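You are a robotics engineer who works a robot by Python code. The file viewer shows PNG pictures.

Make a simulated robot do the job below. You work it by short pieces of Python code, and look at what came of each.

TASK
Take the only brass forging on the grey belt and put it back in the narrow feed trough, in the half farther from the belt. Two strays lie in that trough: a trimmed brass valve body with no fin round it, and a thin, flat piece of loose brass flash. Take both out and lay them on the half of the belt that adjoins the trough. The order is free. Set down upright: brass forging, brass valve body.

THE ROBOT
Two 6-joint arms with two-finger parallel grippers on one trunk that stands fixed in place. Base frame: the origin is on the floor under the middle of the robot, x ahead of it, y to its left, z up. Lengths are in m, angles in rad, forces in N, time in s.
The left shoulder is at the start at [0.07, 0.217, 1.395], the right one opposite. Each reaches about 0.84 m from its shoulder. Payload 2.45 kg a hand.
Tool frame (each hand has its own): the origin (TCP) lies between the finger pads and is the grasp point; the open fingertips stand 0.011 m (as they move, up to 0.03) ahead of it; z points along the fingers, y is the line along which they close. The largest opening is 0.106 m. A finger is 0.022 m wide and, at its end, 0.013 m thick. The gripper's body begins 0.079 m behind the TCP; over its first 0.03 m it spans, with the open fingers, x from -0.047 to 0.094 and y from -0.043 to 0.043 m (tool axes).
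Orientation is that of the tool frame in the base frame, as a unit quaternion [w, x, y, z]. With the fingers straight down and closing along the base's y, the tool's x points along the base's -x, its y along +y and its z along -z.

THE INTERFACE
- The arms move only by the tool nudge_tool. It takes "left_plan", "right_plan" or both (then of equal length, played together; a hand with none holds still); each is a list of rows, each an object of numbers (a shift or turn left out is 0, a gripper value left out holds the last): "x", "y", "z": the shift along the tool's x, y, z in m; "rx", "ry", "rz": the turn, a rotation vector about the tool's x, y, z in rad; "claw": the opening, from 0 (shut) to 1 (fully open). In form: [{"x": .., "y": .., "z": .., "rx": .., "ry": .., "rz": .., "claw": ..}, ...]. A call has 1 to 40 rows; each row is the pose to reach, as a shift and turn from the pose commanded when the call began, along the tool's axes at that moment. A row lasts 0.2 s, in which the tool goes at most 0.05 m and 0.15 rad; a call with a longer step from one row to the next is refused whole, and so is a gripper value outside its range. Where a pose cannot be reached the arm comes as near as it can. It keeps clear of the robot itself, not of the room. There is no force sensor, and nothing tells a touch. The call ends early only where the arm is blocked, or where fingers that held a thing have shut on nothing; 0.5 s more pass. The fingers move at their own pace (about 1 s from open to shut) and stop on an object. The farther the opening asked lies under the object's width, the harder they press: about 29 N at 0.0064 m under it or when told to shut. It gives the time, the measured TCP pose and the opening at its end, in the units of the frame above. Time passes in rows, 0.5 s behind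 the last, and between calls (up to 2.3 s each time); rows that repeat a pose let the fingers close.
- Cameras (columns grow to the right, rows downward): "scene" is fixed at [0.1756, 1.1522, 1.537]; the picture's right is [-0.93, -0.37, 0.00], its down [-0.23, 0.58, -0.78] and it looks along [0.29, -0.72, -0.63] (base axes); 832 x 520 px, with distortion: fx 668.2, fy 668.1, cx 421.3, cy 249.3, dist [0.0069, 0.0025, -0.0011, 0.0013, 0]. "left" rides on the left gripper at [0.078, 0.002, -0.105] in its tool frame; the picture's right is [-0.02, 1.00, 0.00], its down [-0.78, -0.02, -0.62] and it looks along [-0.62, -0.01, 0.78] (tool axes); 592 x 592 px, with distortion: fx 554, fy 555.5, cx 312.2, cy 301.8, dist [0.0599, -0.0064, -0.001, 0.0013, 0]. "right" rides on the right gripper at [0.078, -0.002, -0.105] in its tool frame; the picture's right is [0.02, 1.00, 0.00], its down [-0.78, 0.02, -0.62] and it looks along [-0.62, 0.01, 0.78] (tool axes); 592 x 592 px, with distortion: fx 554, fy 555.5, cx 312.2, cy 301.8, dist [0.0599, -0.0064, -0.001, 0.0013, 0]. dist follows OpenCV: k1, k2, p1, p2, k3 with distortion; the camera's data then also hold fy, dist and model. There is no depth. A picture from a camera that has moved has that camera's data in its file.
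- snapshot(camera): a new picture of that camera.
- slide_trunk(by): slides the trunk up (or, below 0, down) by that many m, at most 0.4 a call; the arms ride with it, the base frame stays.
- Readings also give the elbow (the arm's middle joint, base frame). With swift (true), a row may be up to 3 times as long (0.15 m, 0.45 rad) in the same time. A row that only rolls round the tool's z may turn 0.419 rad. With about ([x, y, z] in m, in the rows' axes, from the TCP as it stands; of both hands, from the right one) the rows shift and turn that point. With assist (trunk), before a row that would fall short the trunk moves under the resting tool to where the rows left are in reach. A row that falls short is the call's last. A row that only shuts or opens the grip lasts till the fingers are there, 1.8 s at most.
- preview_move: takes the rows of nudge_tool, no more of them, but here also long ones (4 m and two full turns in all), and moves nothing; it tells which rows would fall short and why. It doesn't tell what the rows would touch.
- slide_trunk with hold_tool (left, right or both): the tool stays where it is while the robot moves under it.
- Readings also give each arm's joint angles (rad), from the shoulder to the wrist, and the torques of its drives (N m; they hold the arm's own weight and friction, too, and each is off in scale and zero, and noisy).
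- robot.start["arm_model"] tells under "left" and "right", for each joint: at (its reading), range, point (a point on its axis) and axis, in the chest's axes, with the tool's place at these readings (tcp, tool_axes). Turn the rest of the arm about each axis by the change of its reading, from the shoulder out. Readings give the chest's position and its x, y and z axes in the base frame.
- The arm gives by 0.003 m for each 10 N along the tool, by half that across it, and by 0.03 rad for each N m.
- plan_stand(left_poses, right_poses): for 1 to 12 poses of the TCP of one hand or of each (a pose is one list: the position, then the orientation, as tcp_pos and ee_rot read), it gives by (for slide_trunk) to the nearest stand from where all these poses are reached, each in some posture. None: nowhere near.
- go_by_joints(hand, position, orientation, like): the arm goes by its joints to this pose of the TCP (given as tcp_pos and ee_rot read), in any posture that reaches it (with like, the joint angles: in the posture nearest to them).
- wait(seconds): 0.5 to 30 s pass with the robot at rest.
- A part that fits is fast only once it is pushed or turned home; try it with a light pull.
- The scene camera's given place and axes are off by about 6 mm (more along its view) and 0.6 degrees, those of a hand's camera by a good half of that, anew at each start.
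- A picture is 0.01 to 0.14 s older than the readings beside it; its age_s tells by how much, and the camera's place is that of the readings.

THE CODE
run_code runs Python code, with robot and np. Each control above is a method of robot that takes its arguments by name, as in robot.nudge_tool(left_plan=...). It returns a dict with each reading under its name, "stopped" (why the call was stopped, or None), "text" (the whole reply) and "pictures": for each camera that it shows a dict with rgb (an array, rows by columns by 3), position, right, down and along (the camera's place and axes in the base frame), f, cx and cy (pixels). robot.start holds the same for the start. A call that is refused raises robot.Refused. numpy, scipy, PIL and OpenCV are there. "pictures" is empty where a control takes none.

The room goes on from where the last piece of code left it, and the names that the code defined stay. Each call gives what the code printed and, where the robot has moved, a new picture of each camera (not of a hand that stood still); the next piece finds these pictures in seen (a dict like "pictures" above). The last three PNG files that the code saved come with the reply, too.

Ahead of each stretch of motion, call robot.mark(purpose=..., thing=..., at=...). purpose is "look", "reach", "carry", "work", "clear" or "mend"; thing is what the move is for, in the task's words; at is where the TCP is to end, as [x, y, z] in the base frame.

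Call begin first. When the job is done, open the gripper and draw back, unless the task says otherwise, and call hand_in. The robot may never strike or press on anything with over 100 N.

Request:
begin()

```text
The code runs in /workdir/runs/start0.
time: 0.0
left_tcp_pos: [0.4201, 0.4385, 1.2107]
left_ee_rot: [-0.001, 0.0, 1.0, 0.0]
left_grip_width: 0.106
left_joint angles: [0.222, 1.379, 0.0, 1.895, 1.461, -1.84, 0.33]
left_joint torques: [6.51, 9.9, -1.11, 0.86, -0.03, 0.04, 0.02]
left_elbow: [0.1124, 0.5076, 1.346]
right_tcp_pos: [0.6416, -0.2161, 1.1509]
right_ee_rot: [0.0, 0.0, 1.0, 0.001]
right_grip_width: 0.1062
right_joint angles: [0.988, 0.002, 0.0, 1.035, 0.002, -2.019, 0.0]
right_joint torques: [23.93, 0.38, -0.14, 7.03, -0.24, 0.13, 0.17]
right_elbow: [0.3359, -0.2172, 1.2568]
trunk travel left (down, up): [-0.868, 0.072]
chest position: [0.0036, 0.001, 1.3951]
chest axes: [[1.0, 0.0, -0.0032], [0.0, 1.0, -0.0012], [0.0032, 0.0012, 1.0]]
at 0 s; pictures: scene, right, left
```

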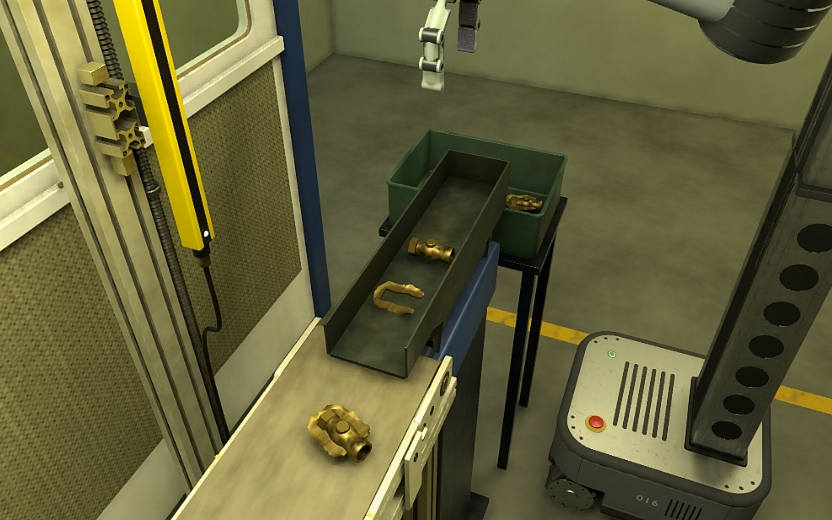

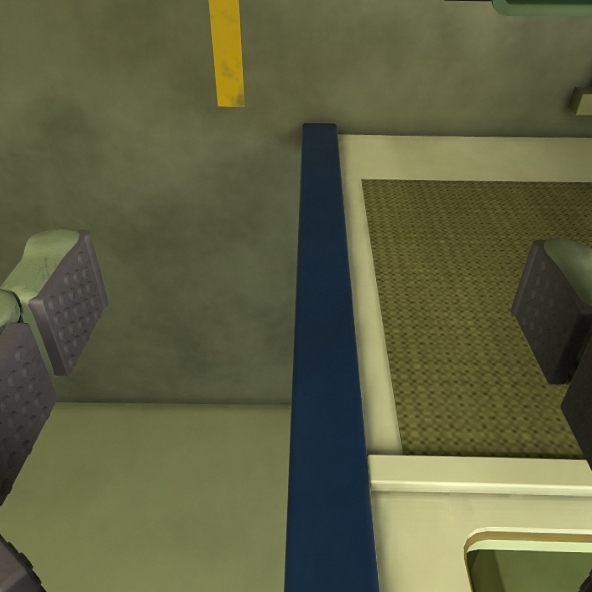

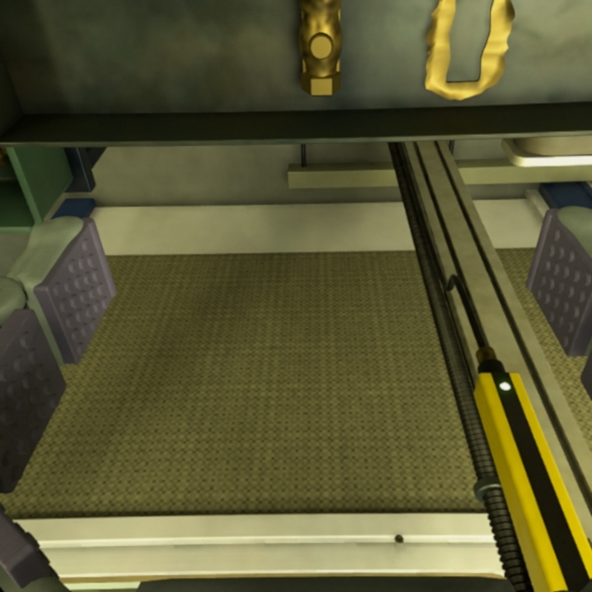

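```python
import cv2, json
from PIL import Image
S=robot.start
print(S.keys())
for k,v in S['pictures'].items():
    print(k,{a:(b if a!='rgb' else b.shape) for a,b in v.items()})
print(json.dumps(S['arm_model'],default=str))
def crop(img,box,s,name):
    x0,y0,x1,y1=box
    c=cv2.resize(np.ascontiguousarray(img[y0:y1,x0:x1]),None,fx=s,fy=s,interpolation=cv2.INTER_CUBIC)
    Image.fromarray(c).save(name)
crop(S['pictures']['scene']['rgb'],(280,120,600,390),4,'a.png')
crop(S['pictures']['scene']['rgb'],(260,350,460,520),6,'b.png')
crop(S['pictures']['left']['rgb'],(250,0,592,200),4,'c.png')
```

```text
dict_keys(['stopped', 'text', 'time', 'left_tcp_pos', 'left_ee_rot', 'left_grip_width', 'left_joint angles', 'left_joint torques', 'left_elbow', 'right_tcp_pos', 'right_ee_rot', 'right_grip_width', 'right_joint angles', 'right_joint torques', 'right_elbow', 'trunk travel left (down, up)', 'chest position', 'chest axes', 'pictures', 'arm_model'])
scene {'position': array([0.1756, 1.1522, 1.537 ]), 'right': array([-0.9282, -0.372 ,  0.    ]), 'down': array([-0.2343,  0.5848, -0.7766]), 'along': array([ 0.2889, -0.7209, -0.63  ]), 'f': 668.2, 'cx': 421.3, 'cy': 249.3, 'fy': 668.1, 'dist': array([ 0.0069,  0.0025, -0.0011,  0.0013,  0.    ]), 'model': 'radial', 'age_s': 0.025, 'rgb': (520, 832, 3)}
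right {'position': array([ 0.5639, -0.2177,  1.2577]), 'right': array([-2.070e-02,  9.998e-01, -9.000e-04]), 'down': array([0.7842, 0.0169, 0.6204]), 'along': array([ 0.6203,  0.0122, -0.7843]), 'f': 554.0, 'cx': 312.2, 'cy': 301.8, 'fy': 555.5, 'dist': array([ 0.0599, -0.0064, -0.001 ,  0.0013,  0.    ]), 'model': 'radial', 'age_s': 0.041, 'rgb': (592, 592, 3)}
left {'position': array([0.3409, 0.439 , 1.3155]), 'right': array([ 0.0208,  0.9998, -0.0012]), 'down': array([ 0.7847, -0.0157,  0.6197]), 'along': array([ 0.6195, -0.0138, -0.7848]), 'f': 554.0, 'cx': 312.2, 'cy': 301.8, 'fy': 555.5, 'dist': array([ 0.0599, -0.0064, -0.001 ,  0.0013,  0.    ]), 'model': 'radial', 'age_s': 0.027, 'rgb': (592, 592, 3)}
{"left": {"at": [0.22131, 1.37968, 0.0, 1.89473, 1.46014, -1.83975, 0.33004], "range": [[-1.15192, 2.96706], [-0.40143, 2.56563], [0.0, 0.0], [0.03491, 2.51327], [-2.86234, 2.86234], [-2.00713, 0.95993], [-3.00197, 3.00197]], "point": [[0.0655, 0.146, 0.0008], [0.0655, 0.215, 0.0009], [0.0693, 0.3027, -0.0155], [0.1069, 0.5072, -0.0473], [0.2112, 0.5025, -0.0225], [0.4109, 0.4339, 0.0366], [0.4112, 0.434, -0.0184]], "axis": [[0.0, -1.0, -0.0012], [0.9749, -0.0003, 0.2226], [0.0, 0.0, 0.0], [0.2185, -0.1888, -0.9574], [-0.9107, 0.3129, -0.2696], [-0.3242, -0.946, -0.0028], [-0.0048, -0.0014, 1.0]], "slides": [false, false, false, false, false, false, false], "tcp": [0.4119, 0.4342, -0.1804], "tool_axes": [[-1.0, 0.0001, -0.0048], [0.0001, 1.0, 0.0014], [0.0048, 0.0014, -1.0]]}, "right": {"at": [0.98803, 0.00087, 0.0, 1.03498, 0.00105, -2.02022, 0.00052], "range": [[-1.15192, 2.96706], [-0.40143, 2.56563], [0.0, 0.0], [0.03491, 2.51327], [-2.86234, 2.86234], [-2.00713, 0.95993], [-3.00197, 3.00197]], "point": [[0.0655, -0.1493, 0.0005], [0.0655, -0.2184, 0.0004], [0.1402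, -0.2184, -0.0485], [0.3307, -0.2184, -0.1379], [0.4364, -0.2185, -0.119], [0.6333, -0.2187, -0.0226], [0.6336, -0.2187, -0.0776]], "axis": [[0.0, -1.0, -0.0012], [-0.5477, 0.001, -0.8367], [0.0, 0.0, 0.0], [-0.0007, -1.0, -0.0007], [0.8981, -0.001, 0.4397], [-0.0002, -1.0, -0.0017], [0.0059, 0.0017, -1.0]], "slides": [false, false, false, false, false, false, false], "tcp": [0.6345, -0.2184, -0.2396], "tool_axes": [[-1.0, 0.0007, -0.0059], [0.0007, 1.0, 0.0017], [0.0059, 0.0017, -1.0]]}}
at 0 s; pictures: a.png, b.png, c.png
```

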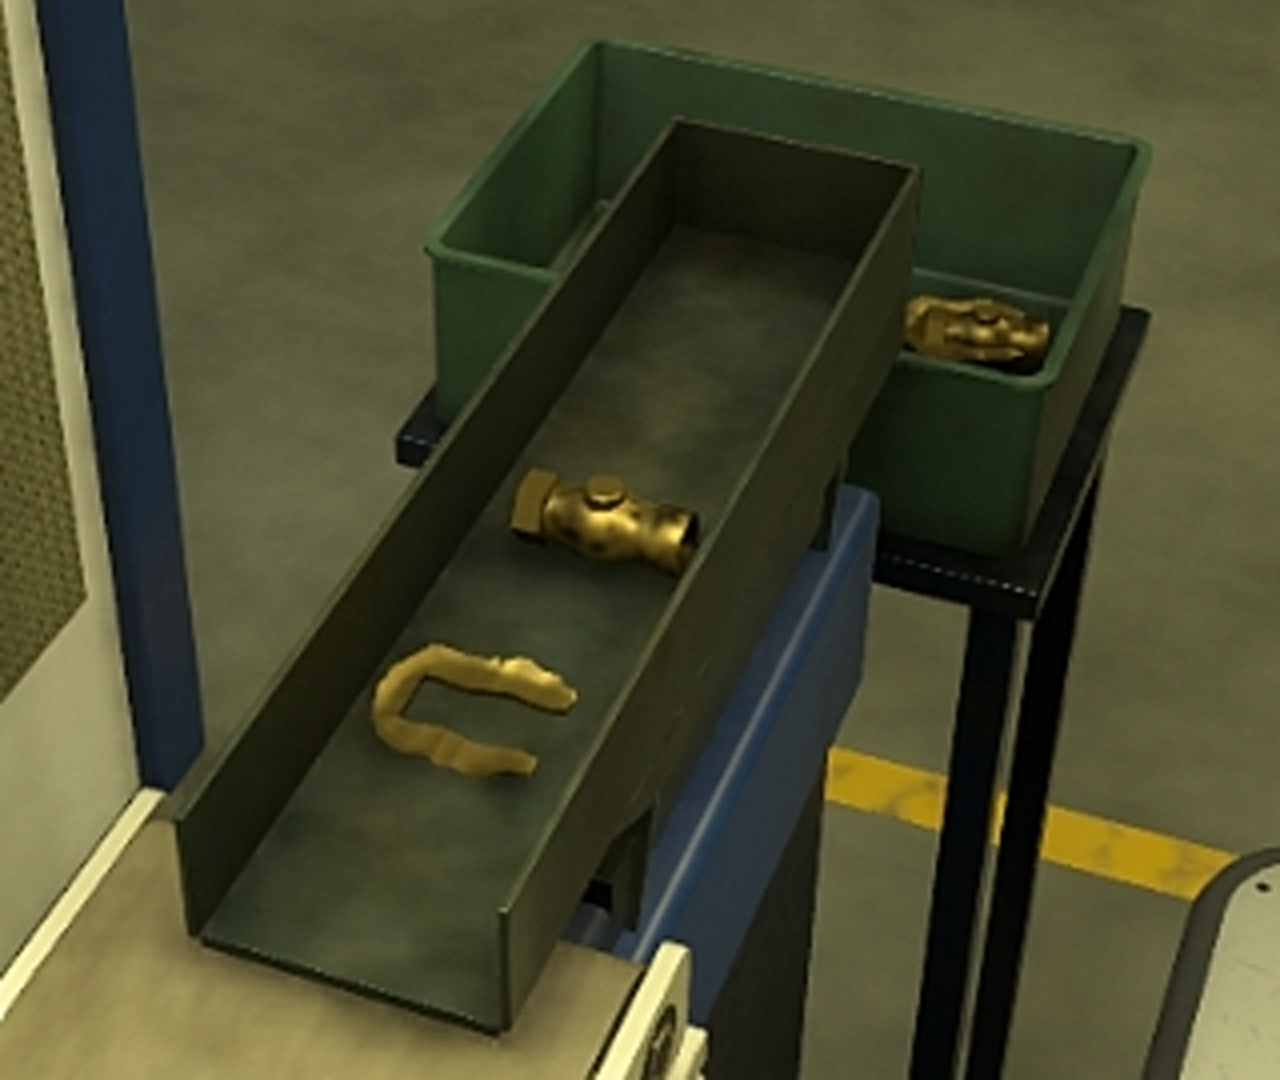

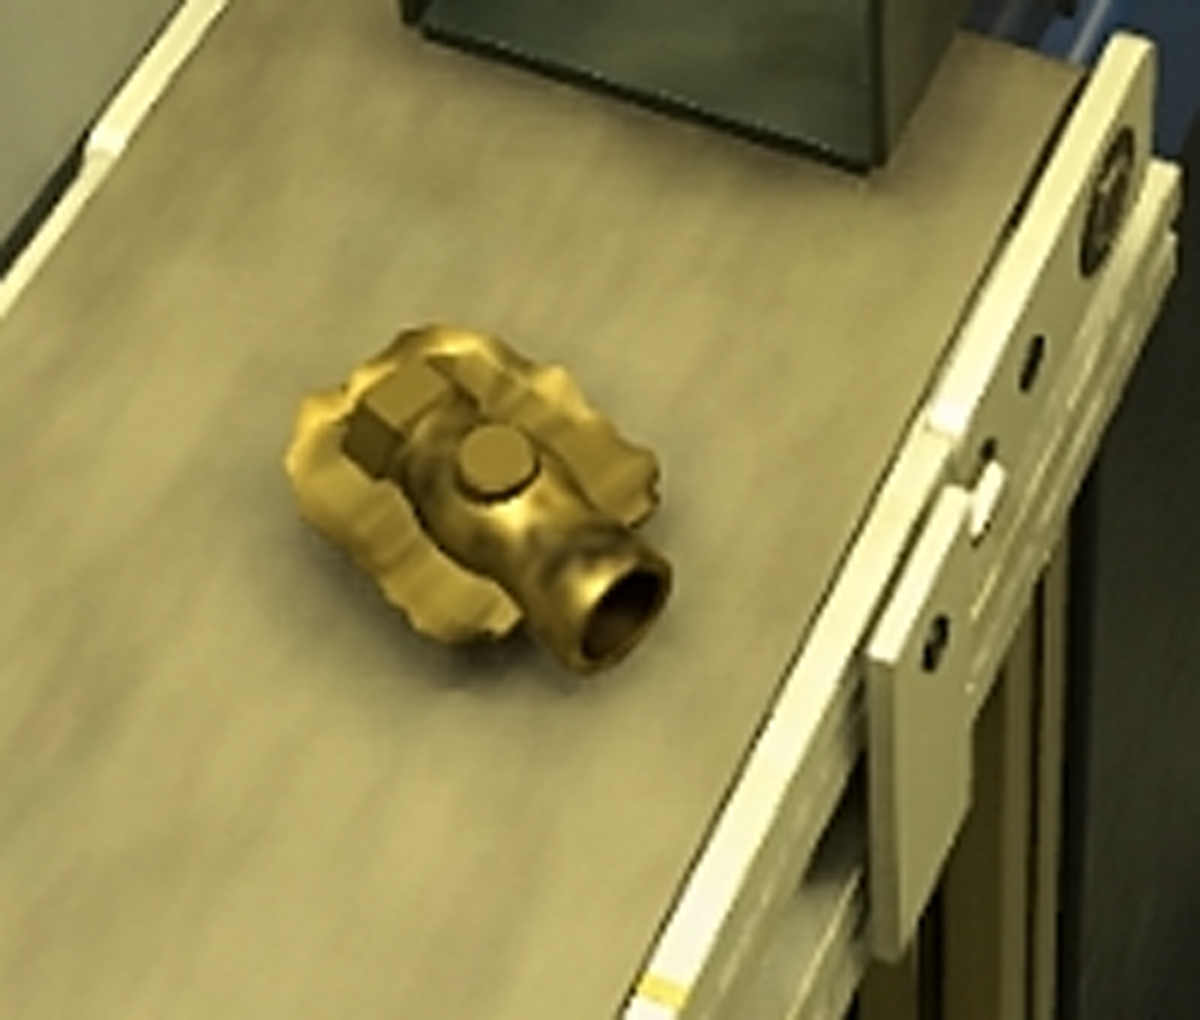

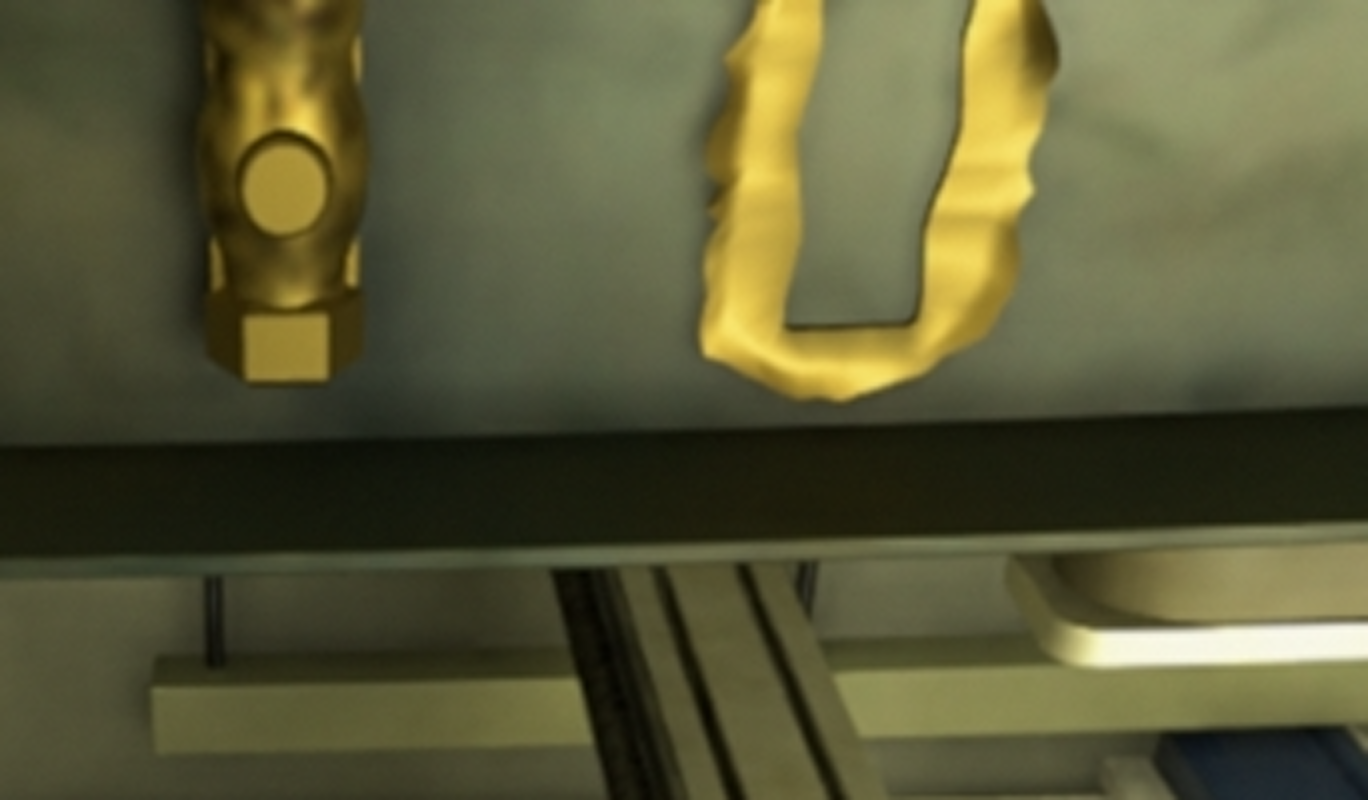

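```python
from scipy.spatial.transform import Rotation as Rot
np.set_printoptions(precision=4,suppress=True)
def Kof(c): return np.array([[c['f'],0,c['cx']],[0,c.get('fy',c['f']),c['cy']],[0,0,1.]])
def Rc(c): return np.stack([c['right'],c['down'],c['along']],1)
def ray(c,uv):
    n=cv2.undistortPoints(np.array([[uv]],float),Kof(c),np.array(c['dist'],float))[0,0]
    d=Rc(c)@np.array([n[0],n[1],1.]); return np.array(c['position']),d/np.linalg.norm(d)
def onz(c,uv,z):
    o,d=ray(c,uv); return o+d*(z-o[2])/d[2]
def onax(c,uv,ax,v):
    o,d=ray(c,uv); return o+d*(v-o[ax])/d[ax]
def tri(*obs):
    A=np.zeros((3,3));b=np.zeros(3);rs=[ray(c,uv) for c,uv in obs]
    for o,d in rs:
        M=np.eye(3)-np.outer(d,d);A+=M;b+=M@o
    p=np.linalg.solve(A,b)
    return p,[round(float(np.linalg.norm(np.cross(p-o,d))),4) for o,d in rs]
def proj(c,P):
    P=np.atleast_2d(np.array(P,float)); q=(P-c['position'])@Rc(c)
    return cv2.projectPoints(q,np.zeros(3),np.zeros(3),Kof(c),np.array(c['dist'],float))[0][:,0]
def un(box,s,p): return (box[0]+(p[0]+.5)/s-.5, box[1]+(p[1]+.5)/s-.5)
sc0=S['pictures']['scene']; l0=S['pictures']['left']
A=lambda x,y:un((280,120),4,(x,y)); B=lambda x,y:un((260,350),6,(x,y)); C=lambda x,y:un((250,0),4,(x,y))
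print('boss',tri((sc0,A(604,489)),(l0,C(284,188))))
print('flash inner corner -y',tri((sc0,A(428,678)),(l0,C(786,327))))
print('flash inner corner +y',tri((sc0,A(399,714)),(l0,C(917,322))))
print('hex top',tri((sc0,A(531,470)),(l0,C(245,381))))
print('trough far floor corner',tri((sc0,A(676,224)),(l0,(23,114))))
for z in (0.9,0.92,0.94,0.96):
    print(z,[onz(sc0,A(*p),z) for p in [(676,224),(203,936),(500,1030)]])
for z in (0.96,0.98,1.0,1.02):
    print(z,[onz(sc0,A(*p),z) for p in [(676,120),(918,168),(180,822),(506,910)]])
```

```text
boss (array([0.4403, 0.4427, 0.9347]), [0.005, 0.005])
flash inner corner -y (array([0.4719, 0.5316, 0.9067]), [0.0045, 0.0045])
flash inner corner +y (array([0.4719, 0.5541, 0.9087]), [0.0052, 0.0052])
hex top (array([0.472 , 0.4356, 0.9287]), [0.005, 0.005])
trough far floor corner (array([0.4917, 0.2227, 0.9041]), [0.0053, 0.0053])
0.9 [array([0.4995, 0.2155, 0.9   ]), array([0.4967, 0.6614, 0.9   ]), array([0.3942, 0.6616, 0.9   ])]
0.92 [array([0.4893, 0.2449, 0.92  ]), array([0.4866, 0.6768, 0.92  ]), array([0.3874, 0.677 , 0.92  ])]
0.94 [array([0.4791, 0.2743, 0.94  ]), array([0.4765, 0.6923, 0.94  ]), array([0.3805, 0.6924, 0.94  ])]
0.96 [array([0.469 , 0.3037, 0.96  ]), array([0.4664, 0.7077, 0.96  ]), array([0.3737, 0.7078, 0.96  ])]
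0.96 [array([0.4964, 0.2284, 0.96  ]), array([0.3916, 0.2276, 0.96  ]), array([0.4943, 0.6697, 0.96  ]), array([0.3895, 0.666 , 0.96  ])]
0.98 [array([0.4853, 0.2605, 0.98  ]), array([0.3841, 0.2597, 0.98  ]), array([0.4832, 0.6864, 0.98  ]), array([0.3821, 0.6828, 0.98  ])]
1.0 [array([0.4742, 0.2925, 1.    ]), array([0.3767, 0.2917, 1.    ]), array([0.4722, 0.7031, 1.    ]), array([0.3747, 0.6997, 1.    ])]
1.02 [array([0.4631, 0.3245, 1.02  ]), array([0.3692, 0.3238, 1.02  ]), array([0.4611, 0.7198, 1.02  ]), array([0.3672, 0.7165, 1.02  ])]
at 0 s; pictures: none, as the robot has not moved
```

```python
for z in (0.87,0.885,0.895):
    print(z,'boss',onz(sc0,B(497,455),z+0.03),'mouth',onz(sc0,B(627,615),z+0.014),'hex',onz(sc0,B(403,392),z+0.026))
    print('  belt',[onz(sc0,p,z) for p in [B(962,32),B(1085,68),B(615,1015),(175,519),(322,322)]])
AM=S['arm_model']['left']
q0=np.array(AM['at']);PT=np.array(AM['point']);AX=np.array(AM['axis']);RG=np.array(AM['range'])
def fk(q):
    R=np.eye(3);t=np.zeros(3);pts=[]
    for i in range(7):
        pts.append(R@PT[i]+t)
        if np.linalg.norm(AX[i])<.5: continue
        Ri=Rot.from_rotvec(AX[i]/np.linalg.norm(AX[i])*(q[i]-q0[i])).as_matrix()
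        t=t+R@(PT[i]-Ri@PT[i]);R=R@Ri
    return R@np.array(AM['tcp'])+t,R@np.array(AM['tool_axes']).T,np.array(pts)
from scipy.optimize import least_squares
CH=np.array(S['chest axes']).T
idx=[0,1,3,4,5,6]
def ik(p,R,cz,qi=None):
    c=np.array([0.0036,0.001,cz]);qi=q0 if qi is None else qi
    def f(x):
        q=np.zeros(7);q[idx]=x;pp,RR,_=fk(q)
        return np.r_[CH@pp+c-p,0.2*Rot.from_matrix(CH@RR@R.T).as_rotvec()]
    r=least_squares(f,np.clip(qi[idx],RG[idx,0]+1e-4,RG[idx,1]-1e-4),bounds=(RG[idx,0],RG[idx,1]))
    q=np.zeros(7);q[idx]=r.x
    return q,np.linalg.norm(r.fun),(CH@fk(q)[2].T).T+c
Rd=np.diag([-1.,1,-1])
def Rz(a): return Rot.from_euler('z',a,degrees=True).as_matrix()
def Rx(a): return Rot.from_euler('x',a,degrees=True).as_matrix()
def Ry(a): return Rot.from_euler('y',a,degrees=True).as_matrix()
def quat(R):
    x,y,z,w=Rot.from_matrix(R).as_quat();return [w,x,y,z]
def q2R(q): return Rot.from_quat([q[1],q[2],q[3],q[0]]).as_matrix()
for cz in (1.395,1.3,1.2,1.15,1.1):
    for p in [(0.435,0.44,0.93),(0.435,0.545,0.93),(0.435,0.32,0.93),(0.41,0.70,0.915),(0.44,0.70,0.915),(0.44,0.77,0.915)]:
        q,e,pts=ik(np.array(p),Rd,cz);print(cz,p,q.round(2),round(e,4),pts[3].round(2))
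```

```text
0.87 boss [0.4326 0.7534 0.9   ] mouth [0.3999 0.7665 0.884 ] hex [0.4579 0.7446 0.896 ]
  belt [array([0.4005, 0.5961, 0.87  ]), array([0.3716, 0.5958, 0.87  ]), array([0.3713, 0.8327, 0.87  ]), array([0.5549, 0.9065, 0.87  ]), array([0.5503, 0.5904, 0.87  ])]
0.885 boss [0.4265 0.7628 0.915 ] mouth [0.3947 0.7754 0.899 ] hex [0.4513 0.7541 0.911 ]
  belt [array([0.3954, 0.6086, 0.885 ]), array([0.3672, 0.6083, 0.885 ]), array([0.3669, 0.8398, 0.885 ]), array([0.5464, 0.9121, 0.885 ]), array([0.5419, 0.603 , 0.885 ])]
0.895 boss [0.4225 0.769  0.925 ] mouth [0.3913 0.7813 0.909 ] hex [0.4469 0.7605 0.921 ]
  belt [array([0.392 , 0.6169, 0.895 ]), array([0.3642, 0.6166, 0.895 ]), array([0.364 , 0.8446, 0.895 ]), array([0.5407, 0.9158, 0.895 ]), array([0.5363, 0.6114, 0.895 ])]
1.395 (0.435, 0.44, 0.93) [ 0.07  0.69  0.    1.49  0.69 -1.58 -0.05] 0.0 [0.11 0.41 1.17]
1.395 (0.435, 0.545, 0.93) [ 0.19  0.81  0.    1.16  0.8  -1.47 -0.3 ] 0.0 [0.14 0.43 1.2 ]
1.395 (0.435, 0.32, 0.93) [ 0.05  0.37  0.    1.7   0.38 -1.74  0.05] 0.0 [0.11 0.32 1.12]
1.395 (0.41, 0.7, 0.915) [ 0.75  0.84  0.    0.19  0.62 -1.15 -0.9 ] 0.018 [0.23 0.44 1.27]
1.395 (0.44, 0.7, 0.915) [ 0.79  0.81  0.    0.19  0.57 -1.12 -0.86] 0.0298 [0.24 0.43 1.27]
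1.395 (0.44, 0.77, 0.915) [ 0.75  0.87  0.    0.19  0.62 -1.01 -0.91] 0.0684 [0.22 0.44 1.28]
1.3 (0.435, 0.44, 0.93) [ 0.08  0.89  0.    1.69  0.9  -1.72  0.1 ] 0.0 [0.11 0.45 1.12]
1.3 (0.435, 0.545, 0.93) [ 0.14  1.02  0.    1.38  1.   -1.61 -0.16] 0.0 [0.12 0.47 1.15]
1.3 (0.435, 0.32, 0.93) [ 0.12  0.49  0.    1.9   0.53 -1.98  0.16] 0.0 [0.13 0.35 1.04]
1.3 (0.41, 0.7, 0.915) [ 0.69  0.95  0.    0.5   0.68 -1.48 -0.8 ] 0.0 [0.2  0.46 1.19]
1.3 (0.44, 0.7, 0.915) [ 0.99  0.88  0.    0.19  0.44 -1.36 -0.88] 0.0068 [0.24 0.44 1.22]
1.3 (0.44, 0.77, 0.915) [ 0.95  0.94  0.    0.19  0.49 -1.23 -0.93] 0.0453 [0.23 0.46 1.22]
1.2 (0.435, 0.44, 0.93) [ 0.18  1.08  0.    1.8   1.13 -1.85  0.21] 0.0 [0.12 0.48 1.07]
1.2 (0.435, 0.545, 0.93) [ 0.19  1.21  0.    1.5   1.2  -1.74 -0.07] 0.0 [0.12 0.49 1.1 ]
1.2 (0.435, 0.32, 0.93) [ 0.19  0.78  0.    2.06  0.95 -2.01  0.4 ] 0.0193 [0.14 0.43 1.  ]
1.2 (0.41, 0.7, 0.915) [ 0.63  1.08  0.    0.78  0.81 -1.72 -0.69] 0.0 [0.17 0.48 1.11]
1.2 (0.44, 0.7, 0.915) [ 0.93  0.96  0.    0.53  0.52 -1.68 -0.79] 0.0 [0.22 0.46 1.12]
1.2 (0.44, 0.77, 0.915) [ 1.2   0.98  0.    0.19  0.3  -1.43 -0.95] 0.0324 [0.23 0.46 1.17]
1.15 (0.435, 0.44, 0.93) [ 0.29  1.12  0.    1.81  1.2  -1.96  0.24] 0.0 [0.13 0.48 1.03]
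1.15 (0.435, 0.545, 0.93) [ 0.29  1.25  0.    1.51  1.24 -1.84 -0.06] 0.0 [0.12 0.5  1.07]
1.15 (0.435, 0.32, 0.93) [ 0.26  0.92  0.    2.11  1.14 -2.01  0.5 ] 0.0264 [0.14 0.45 0.98]
1.15 (0.41, 0.7, 0.915) [ 0.72  1.11  0.    0.82  0.77 -1.83 -0.69] 0.0 [0.18 0.48 1.07]
1.15 (0.44, 0.7, 0.915) [ 1.    0.98  0.    0.6   0.48 -1.8  -0.79] 0.0 [0.22 0.46 1.09]
1.15 (0.44, 0.77, 0.915) [ 1.34  0.99  0.    0.19  0.19 -1.52 -0.96] 0.03 [0.24 0.46 1.14]
1.1 (0.435, 0.44, 0.93) [ 0.38  1.19  0.    1.83  1.3  -2.01  0.27] 0.0062 [0.14 0.49 1.01]
1.1 (0.435, 0.545, 0.93) [ 0.46  1.22  0.    1.5   1.19 -2.   -0.07] 0.0 [0.14 0.5  1.02]
1.1 (0.435, 0.32, 0.93) [ 0.36  1.04  0.    2.13  1.31 -2.01  0.58] 0.034 [0.15 0.47 0.97]
1.1 (0.41, 0.7, 0.915) [ 0.87  1.11  0.    0.81  0.67 -1.94 -0.72] 0.0 [0.19 0.48 1.04]
1.1 (0.44, 0.7, 0.915) [ 1.14  0.98  0.    0.59  0.37 -1.89 -0.82] 0.0 [0.23 0.46 1.06]
1.1 (0.44, 0.77, 0.915) [ 1.48  0.99  0.    0.19  0.08 -1.6  -0.97] 0.0303 [0.24 0.46 1.11]
at 0 s; pictures: none, as the robot has not moved
```

```python
print('LED',tri((sc0,(206,233)),(l0,(504,386))))
r0=S['pictures']['right']
print('post foot',onz(r0,(320,124),0))
def Rt(yaw,lean): return Rz(yaw)@Ry(-lean)@Rd
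print(Rt(0,12)[:,2])
keys=[('forg',(0.427,0.763,0.91),69,12),('forg up',(0.42,0.75,1.02),69,12),('tr up',(0.435,0.325,1.02),0,12),('tr',(0.435,0.325,0.93),0,12),('valve',(0.435,0.44,0.935),0,12),('valve up',(0.435,0.44,1.02),0,12),('vplace',(0.495,0.725,0.915),60,12),('flash',(0.44,0.545,0.93),0,0),('flash up',(0.44,0.545,1.0),0,0),('fplace',(0.42,0.725,0.91),0,0)]
for cz in (1.28,1.25,1.22):
    for n,p,y,l in keys:
        q,e,pts=ik(np.array(p),Rt(y,l),cz);print(cz,n,q.round(2),round(e,4),pts[3].round(2))
```

```text
LED (array([0.7072, 0.5979, 0.9823]), [0.0053, 0.0053])
post foot [ 1.039  -0.1912  0.    ]
[ 0.2079  0.     -0.9781]
1.28 forg [ 0.97  0.94  0.    0.19  0.42 -1.18  0.29] 0.0051 [0.23 0.46 1.2 ]
1.28 forg up [ 0.67  1.11  0.    0.77  0.7  -1.57  0.48] 0.0 [0.17 0.48 1.19]
1.28 tr up [ 0.12  0.89  0.    2.17  0.94 -1.86  0.48] 0.0 [0.12 0.45 1.1 ]
1.28 tr [-0.04  0.71  0.    2.08  0.7  -1.71  0.33] 0.0 [0.09 0.41 1.05]
1.28 valve [-0.29  1.41  0.    1.88  1.26 -1.14  0.34] 0.0 [0.08 0.51 1.23]
1.28 valve up [-0.14  1.57  0.    1.91  1.46 -1.29  0.36] 0.0138 [0.1  0.51 1.28]
1.28 vplace [ 1.05  0.83  0.    0.19  0.33 -1.17  0.23] 0.0109 [0.26 0.44 1.21]
1.28 flash [ 0.18  1.03  0.    1.39  1.01 -1.66 -0.15] 0.0 [0.12 0.47 1.14]
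1.28 flash up [ 0.23  1.16  0.    1.47  1.14 -1.76 -0.09] 0.0 [0.12 0.49 1.17]
1.28 fplace [ 0.99  0.93  0.    0.19  0.46 -1.37 -0.92] 0.0098 [0.23 0.45 1.21]
1.25 forg [ 1.04  0.95  0.    0.19  0.37 -1.24  0.28] 0.0002 [0.23 0.46 1.19]
1.25 forg up [ 0.73  1.12  0.    0.79  0.67 -1.63  0.47] 0.0 [0.18 0.48 1.17]
1.25 tr up [ 0.2   0.92  0.    2.18  1.01 -1.92  0.51] 0.0 [0.13 0.45 1.08]
1.25 tr [ 0.01  0.78  0.    2.12  0.78 -1.76  0.38] 0.0 [0.1  0.43 1.04]
1.25 valve [-0.31  1.57  0.    1.9   1.39 -1.11  0.37] 0.0055 [0.1  0.51 1.24]
1.25 valve up [-0.05  1.57  0.    1.91  1.49 -1.39  0.35] 0.0157 [0.1  0.51 1.25]
1.25 vplace [ 1.12  0.84  0.    0.19  0.29 -1.23  0.23] 0.0061 [0.26 0.44 1.19]
1.25 flash [ 0.19  1.09  0.    1.43  1.07 -1.7  -0.12] 0.0 [0.12 0.48 1.12]
1.25 flash up [ 0.27  1.19  0.    1.49  1.17 -1.81 -0.08] 0.0 [0.13 0.49 1.15]
1.25 fplace [ 1.06  0.95  0.    0.19  0.41 -1.44 -0.93] 0.0053 [0.24 0.46 1.19]
1.22 forg [ 0.88  1.    0.    0.45  0.5  -1.4   0.35] 0.0 [0.21 0.47 1.14]
1.22 forg up [ 0.82  1.12  0.    0.79  0.61 -1.7   0.45] 0.0 [0.18 0.48 1.15]
1.22 tr up [ 0.3   0.93  0.    2.18  1.06 -2.    0.53] 0.0 [0.15 0.45 1.06]
1.22 tr [ 0.06  0.84  0.    2.15  0.86 -1.81  0.43] 0.0 [0.11 0.44 1.02]
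1.22 valve [-0.21  1.57  0.    1.9   1.43 -1.21  0.36] 0.0109 [0.1  0.51 1.21]
1.22 valve up [ 0.04  1.57  0.    1.91  1.52 -1.47  0.34] 0.0158 [0.1  0.51 1.22]
1.22 vplace [ 1.19  0.85  0.    0.19  0.24 -1.3   0.22] 0.0025 [0.26 0.44 1.18]
1.22 flash [ 0.21  1.14  0.    1.46  1.12 -1.74 -0.1 ] 0.0 [0.12 0.49 1.11]
1.22 flash up [ 0.34  1.2   0.    1.49  1.18 -1.88 -0.08] 0.0 [0.13 0.49 1.13]
1.22 fplace [ 1.14  0.96  0.    0.19  0.35 -1.5  -0.94] 0.0017 [0.24 0.46 1.18]
at 0 s; pictures: none, as the robot has not moved
```

```python
robot.mark(purpose="reach",thing="brass forging",at=[0.427,0.763,0.91])
r=robot.slide_trunk(by=-0.175)
print(r['text'])
```

```text
time: 2.9
left_tcp_pos: [0.4193, 0.4372, 1.0359]
left_ee_rot: [-0.001, 0.0, 1.0, 0.0]
left_grip_width: 0.106
left_joint angles: [0.223, 1.379, 0.0, 1.892, 1.461, -1.841, 0.328]
left_joint torques: [6.15, 9.73, -1.07, 0.57, -0.14, -0.01, 0.0]
left_elbow: [0.1144, 0.5085, 1.1737]
right_tcp_pos: [0.6413, -0.2164, 0.9777]
right_ee_rot: [-0.001, 0.0, 1.0, 0.001]
right_grip_width: 0.1062
right_joint angles: [0.99, 0.002, 0.0, 1.033, 0.0, -2.021, 0.0]
right_joint torques: [24.02, 0.27, -0.25, 6.68, -0.23, 0.16, 0.08]
right_elbow: [0.3331, -0.2177, 1.0811]
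trunk travel left (down, up): [-0.693, 0.247]
chest position: [0.0029, 0.0012, 1.2206]
chest axes: [[1.0, 0.0, -0.0031], [0.0, 1.0, -0.0011], [0.0031, 0.0011, 1.0]]
at 3 s; pictures: scene, right, left
```

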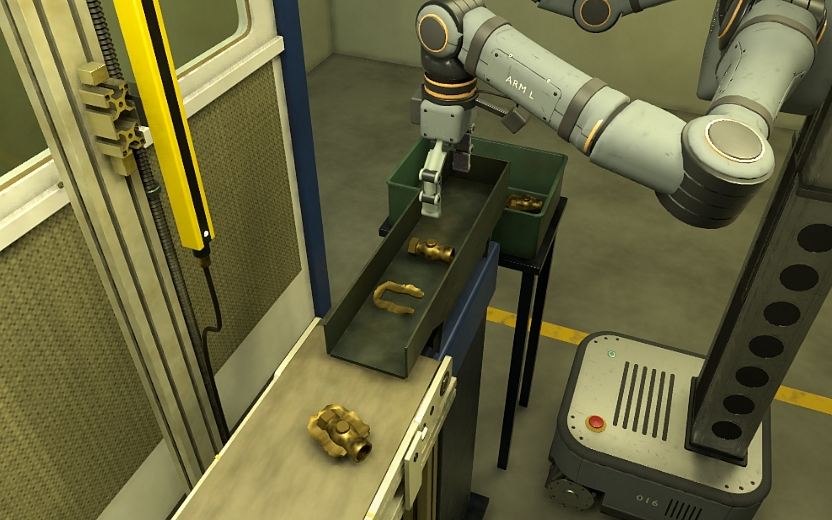

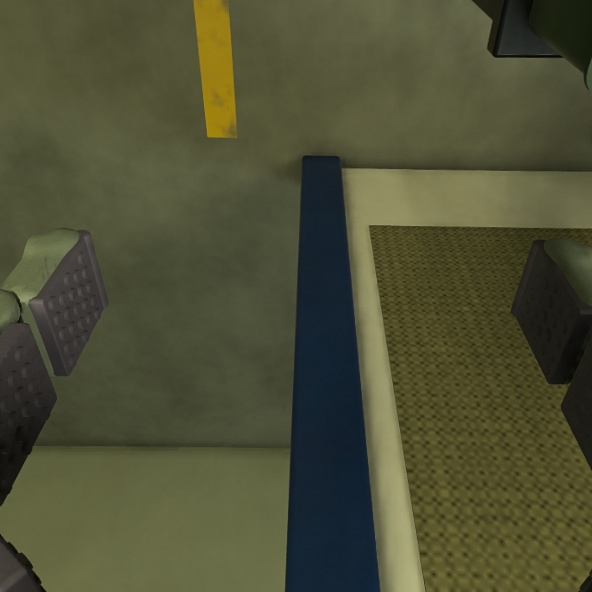

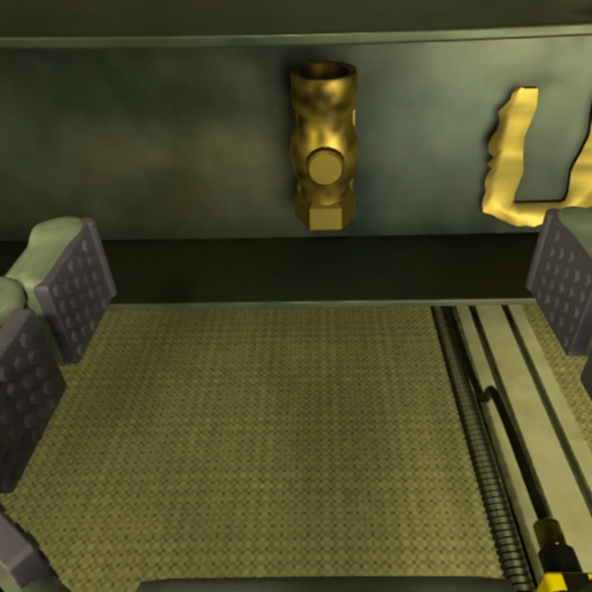

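```python
l1=seen['left'];sc1=seen['scene'];rd1=r
print({a:b for a,b in l1.items() if a!='rgb'})
crop(l1['rgb'],(270,20,592,320),4,'a.png')
crop(l1['rgb'],(0,200,150,380),6,'b.png')
crop(sc1['rgb'],(390,70,550,280),6,'c.png')
```

```text
{'position': array([0.3401, 0.4392, 1.1416]), 'right': array([ 0.0213,  0.9998, -0.0017]), 'down': array([ 0.7839, -0.0158,  0.6207]), 'along': array([ 0.6205, -0.0145, -0.7841]), 'f': 554.0, 'cx': 312.2, 'cy': 301.8, 'fy': 555.5, 'dist': array([ 0.0599, -0.0064, -0.001 ,  0.0013,  0.    ]), 'model': 'radial', 'age_s': 0.05}
at 3 s; pictures: a.png, b.png, c.png
```

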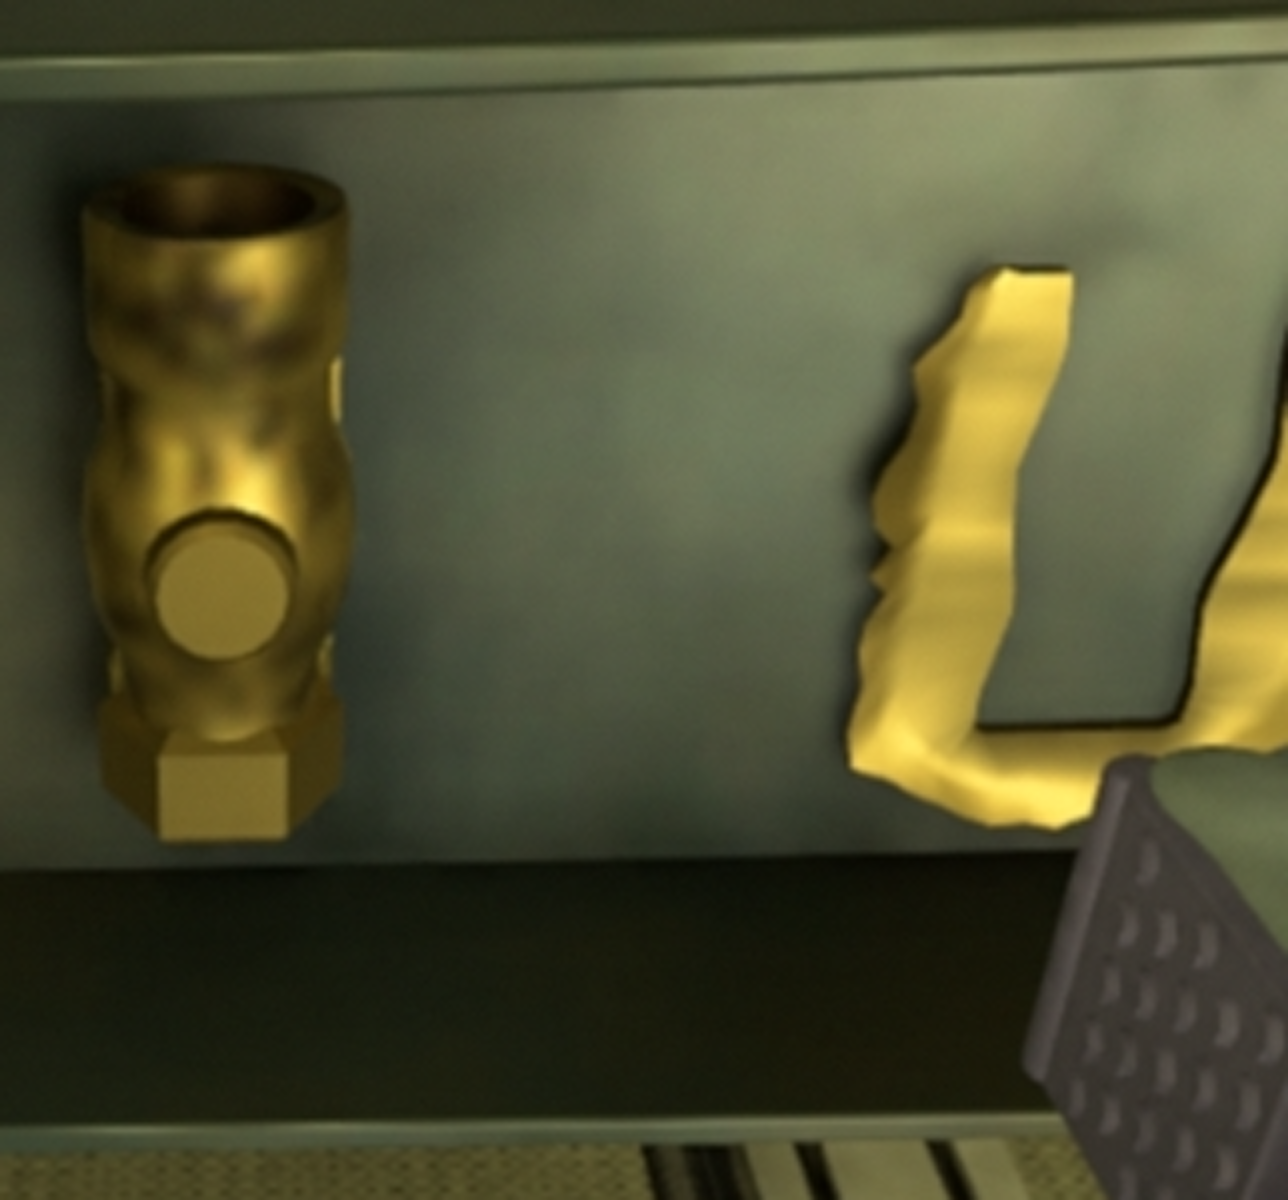

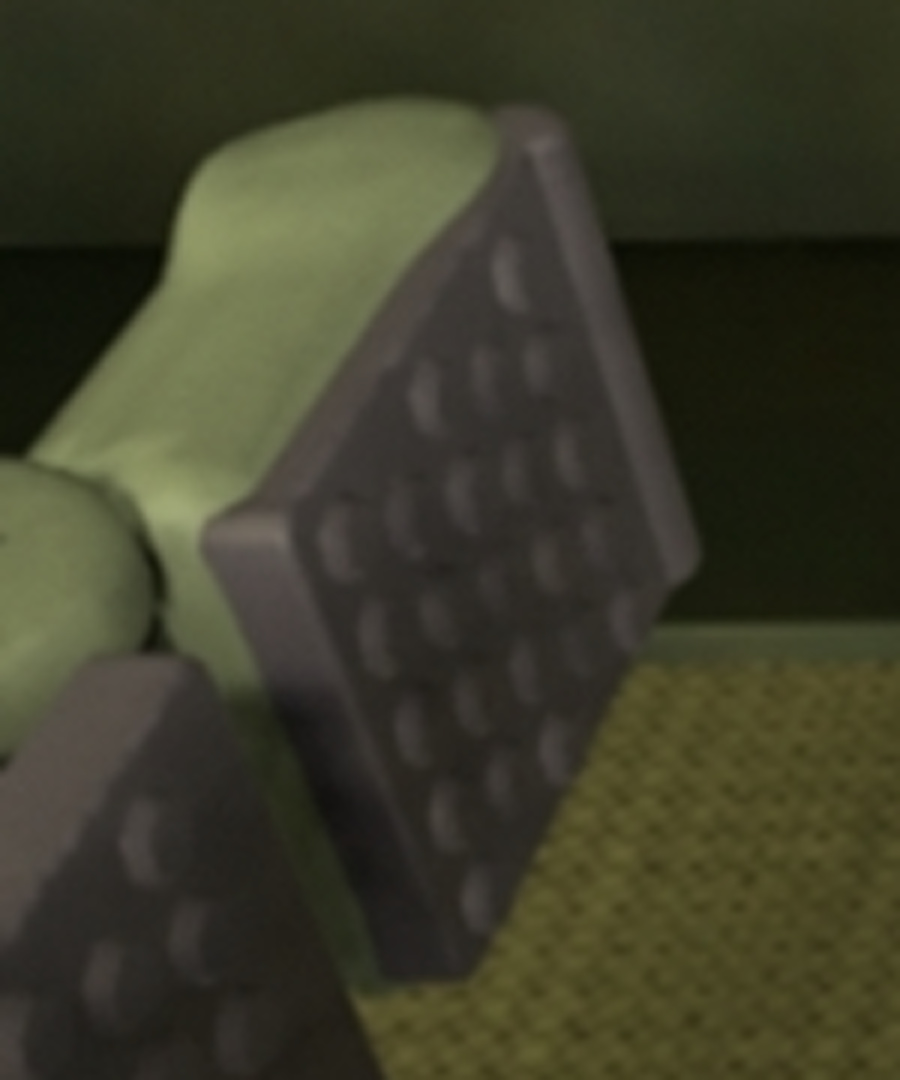

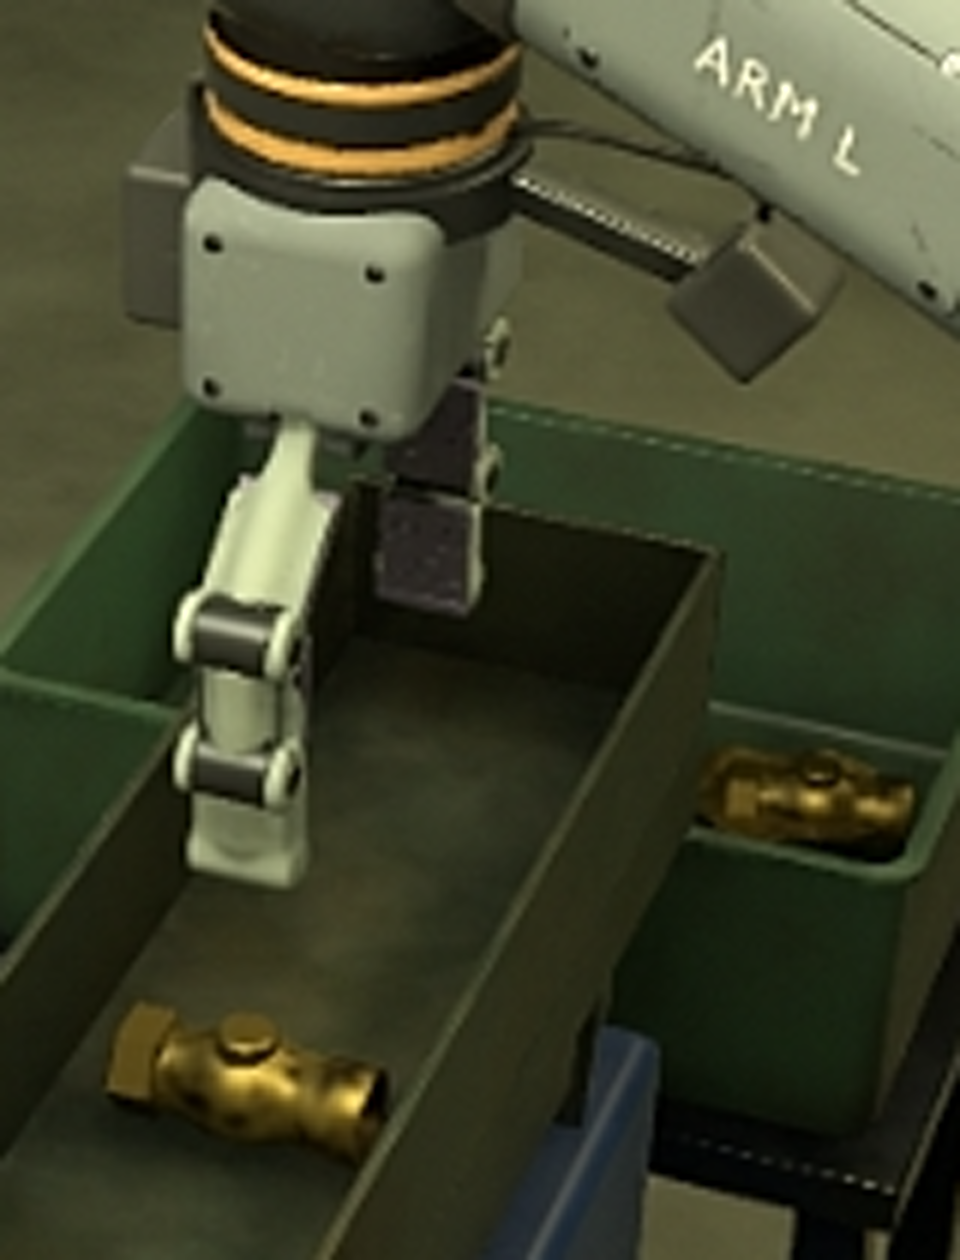

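```python
D=lambda x,y:un((270,20),4,(x,y)); E=lambda x,y:un((0,200),6,(x,y)); F=lambda x,y:un((390,70),6,(x,y))
for n,a,b in [('boss',C(284,188),D(222,599)),('hexL',C(245,381),D(160,839)),('hexR',C(329,380),D(288,838)),('fl in',C(786,330),D(977,731)),('fl corner',C(703,355),D(851,768)),('fl pt',C(836,402),D(1055,829))]:
    print(n,tri((l0,a),(l1,b)))
print('cable',tri((l0,(453,279)),(l1,(488,390))))
def pose(r): return np.array(r['left_tcp_pos']),q2R(r['left_ee_rot'])
p1,R1=pose(rd1)
def camtool(c,p,R):
    d=dict(c);d['position']=R.T@(c['position']-p)
    for k in('right','down','along'):d[k]=R.T@c[k]
    return d
ct=camtool(l1,p1,R1);print(ct['position'],Rc(ct).T)
ct0=camtool(l0,*pose(S));print(ct0['position'],Rc(ct0).T)
ct['position']=np.array([0.078,0.002,-0.105])
for uv,y in [(E(562,112),-.053),(E(702,570),-.053),(E(290,512),-.053),(E(470,975),-.053),(D(1105,762),.053),(D(1023,1070),.053)]:
    print(onax(ct,uv,1,y))
print('scene tips',(proj(sc1,[p1+R1@np.array(v) for v in [(-.011,-.053,.011),(.011,-.053,.011),(-.011,.066,.011),(.011,.066,.011)]])),F(378,598),F(467,614),F(190,868),F(292,888))
```

```text
boss (array([0.4337, 0.4419, 0.9412]), [0.0, 0.0])
hexL (array([0.4657, 0.435 , 0.9321]), [0.0, 0.0])
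hexR (array([0.4658, 0.4491, 0.9321]), [0.0001, 0.0001])
fl in (array([0.4672, 0.53  , 0.9091]), [0.0003, 0.0003])
fl corner (array([0.47  , 0.5154, 0.912 ]), [0.0003, 0.0003])
fl pt (array([0.4783, 0.5399, 0.913 ]), [0.0, 0.0])
cable (array([0.7289, 0.5946, 0.7856]), [0.0012, 0.0012])
[ 0.0794  0.002  -0.1055] [[-0.0213  0.9998  0.0017]
 [-0.7827 -0.0158 -0.6223]
 [-0.6221 -0.0145  0.7829]]
[ 0.0794  0.0005 -0.1046] [[-0.0208  0.9998  0.0012]
 [-0.7835 -0.0157 -0.6213]
 [-0.6211 -0.0138  0.7836]]
[ 0.0103 -0.053   0.0142]
[-0.013 -0.053  0.014]
[ 0.0113 -0.053  -0.0143]
[-0.0101 -0.053  -0.0146]
[0.0144 0.053  0.0067]
[-0.0068  0.053   0.0062]
scene tips [[456.0155 171.1164]
 [470.7243 174.2095]
 [425.1969 217.2122]
 [441.1382 220.9608]] (452.5833333333333, 169.25) (467.4166666666667, 171.91666666666669) (421.25, 214.25) (438.25, 217.58333333333334)
at 3 s; pictures: none, as the robot has not moved
```

```python
def cropg(img,box,s,name,g=0.6):
    crop((255*(img/255.)**g).astype(np.uint8),box,s,name)
cropg(l0['rgb'],(492,190,592,370),6,'a.png')
cropg(l0['rgb'],(0,200,150,380),6,'b.png')
cropg(sc1['rgb'],(300,300,470,400),7,'c.png')
```

```text
at 3 s; pictures: a.png, b.png, c.png
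```

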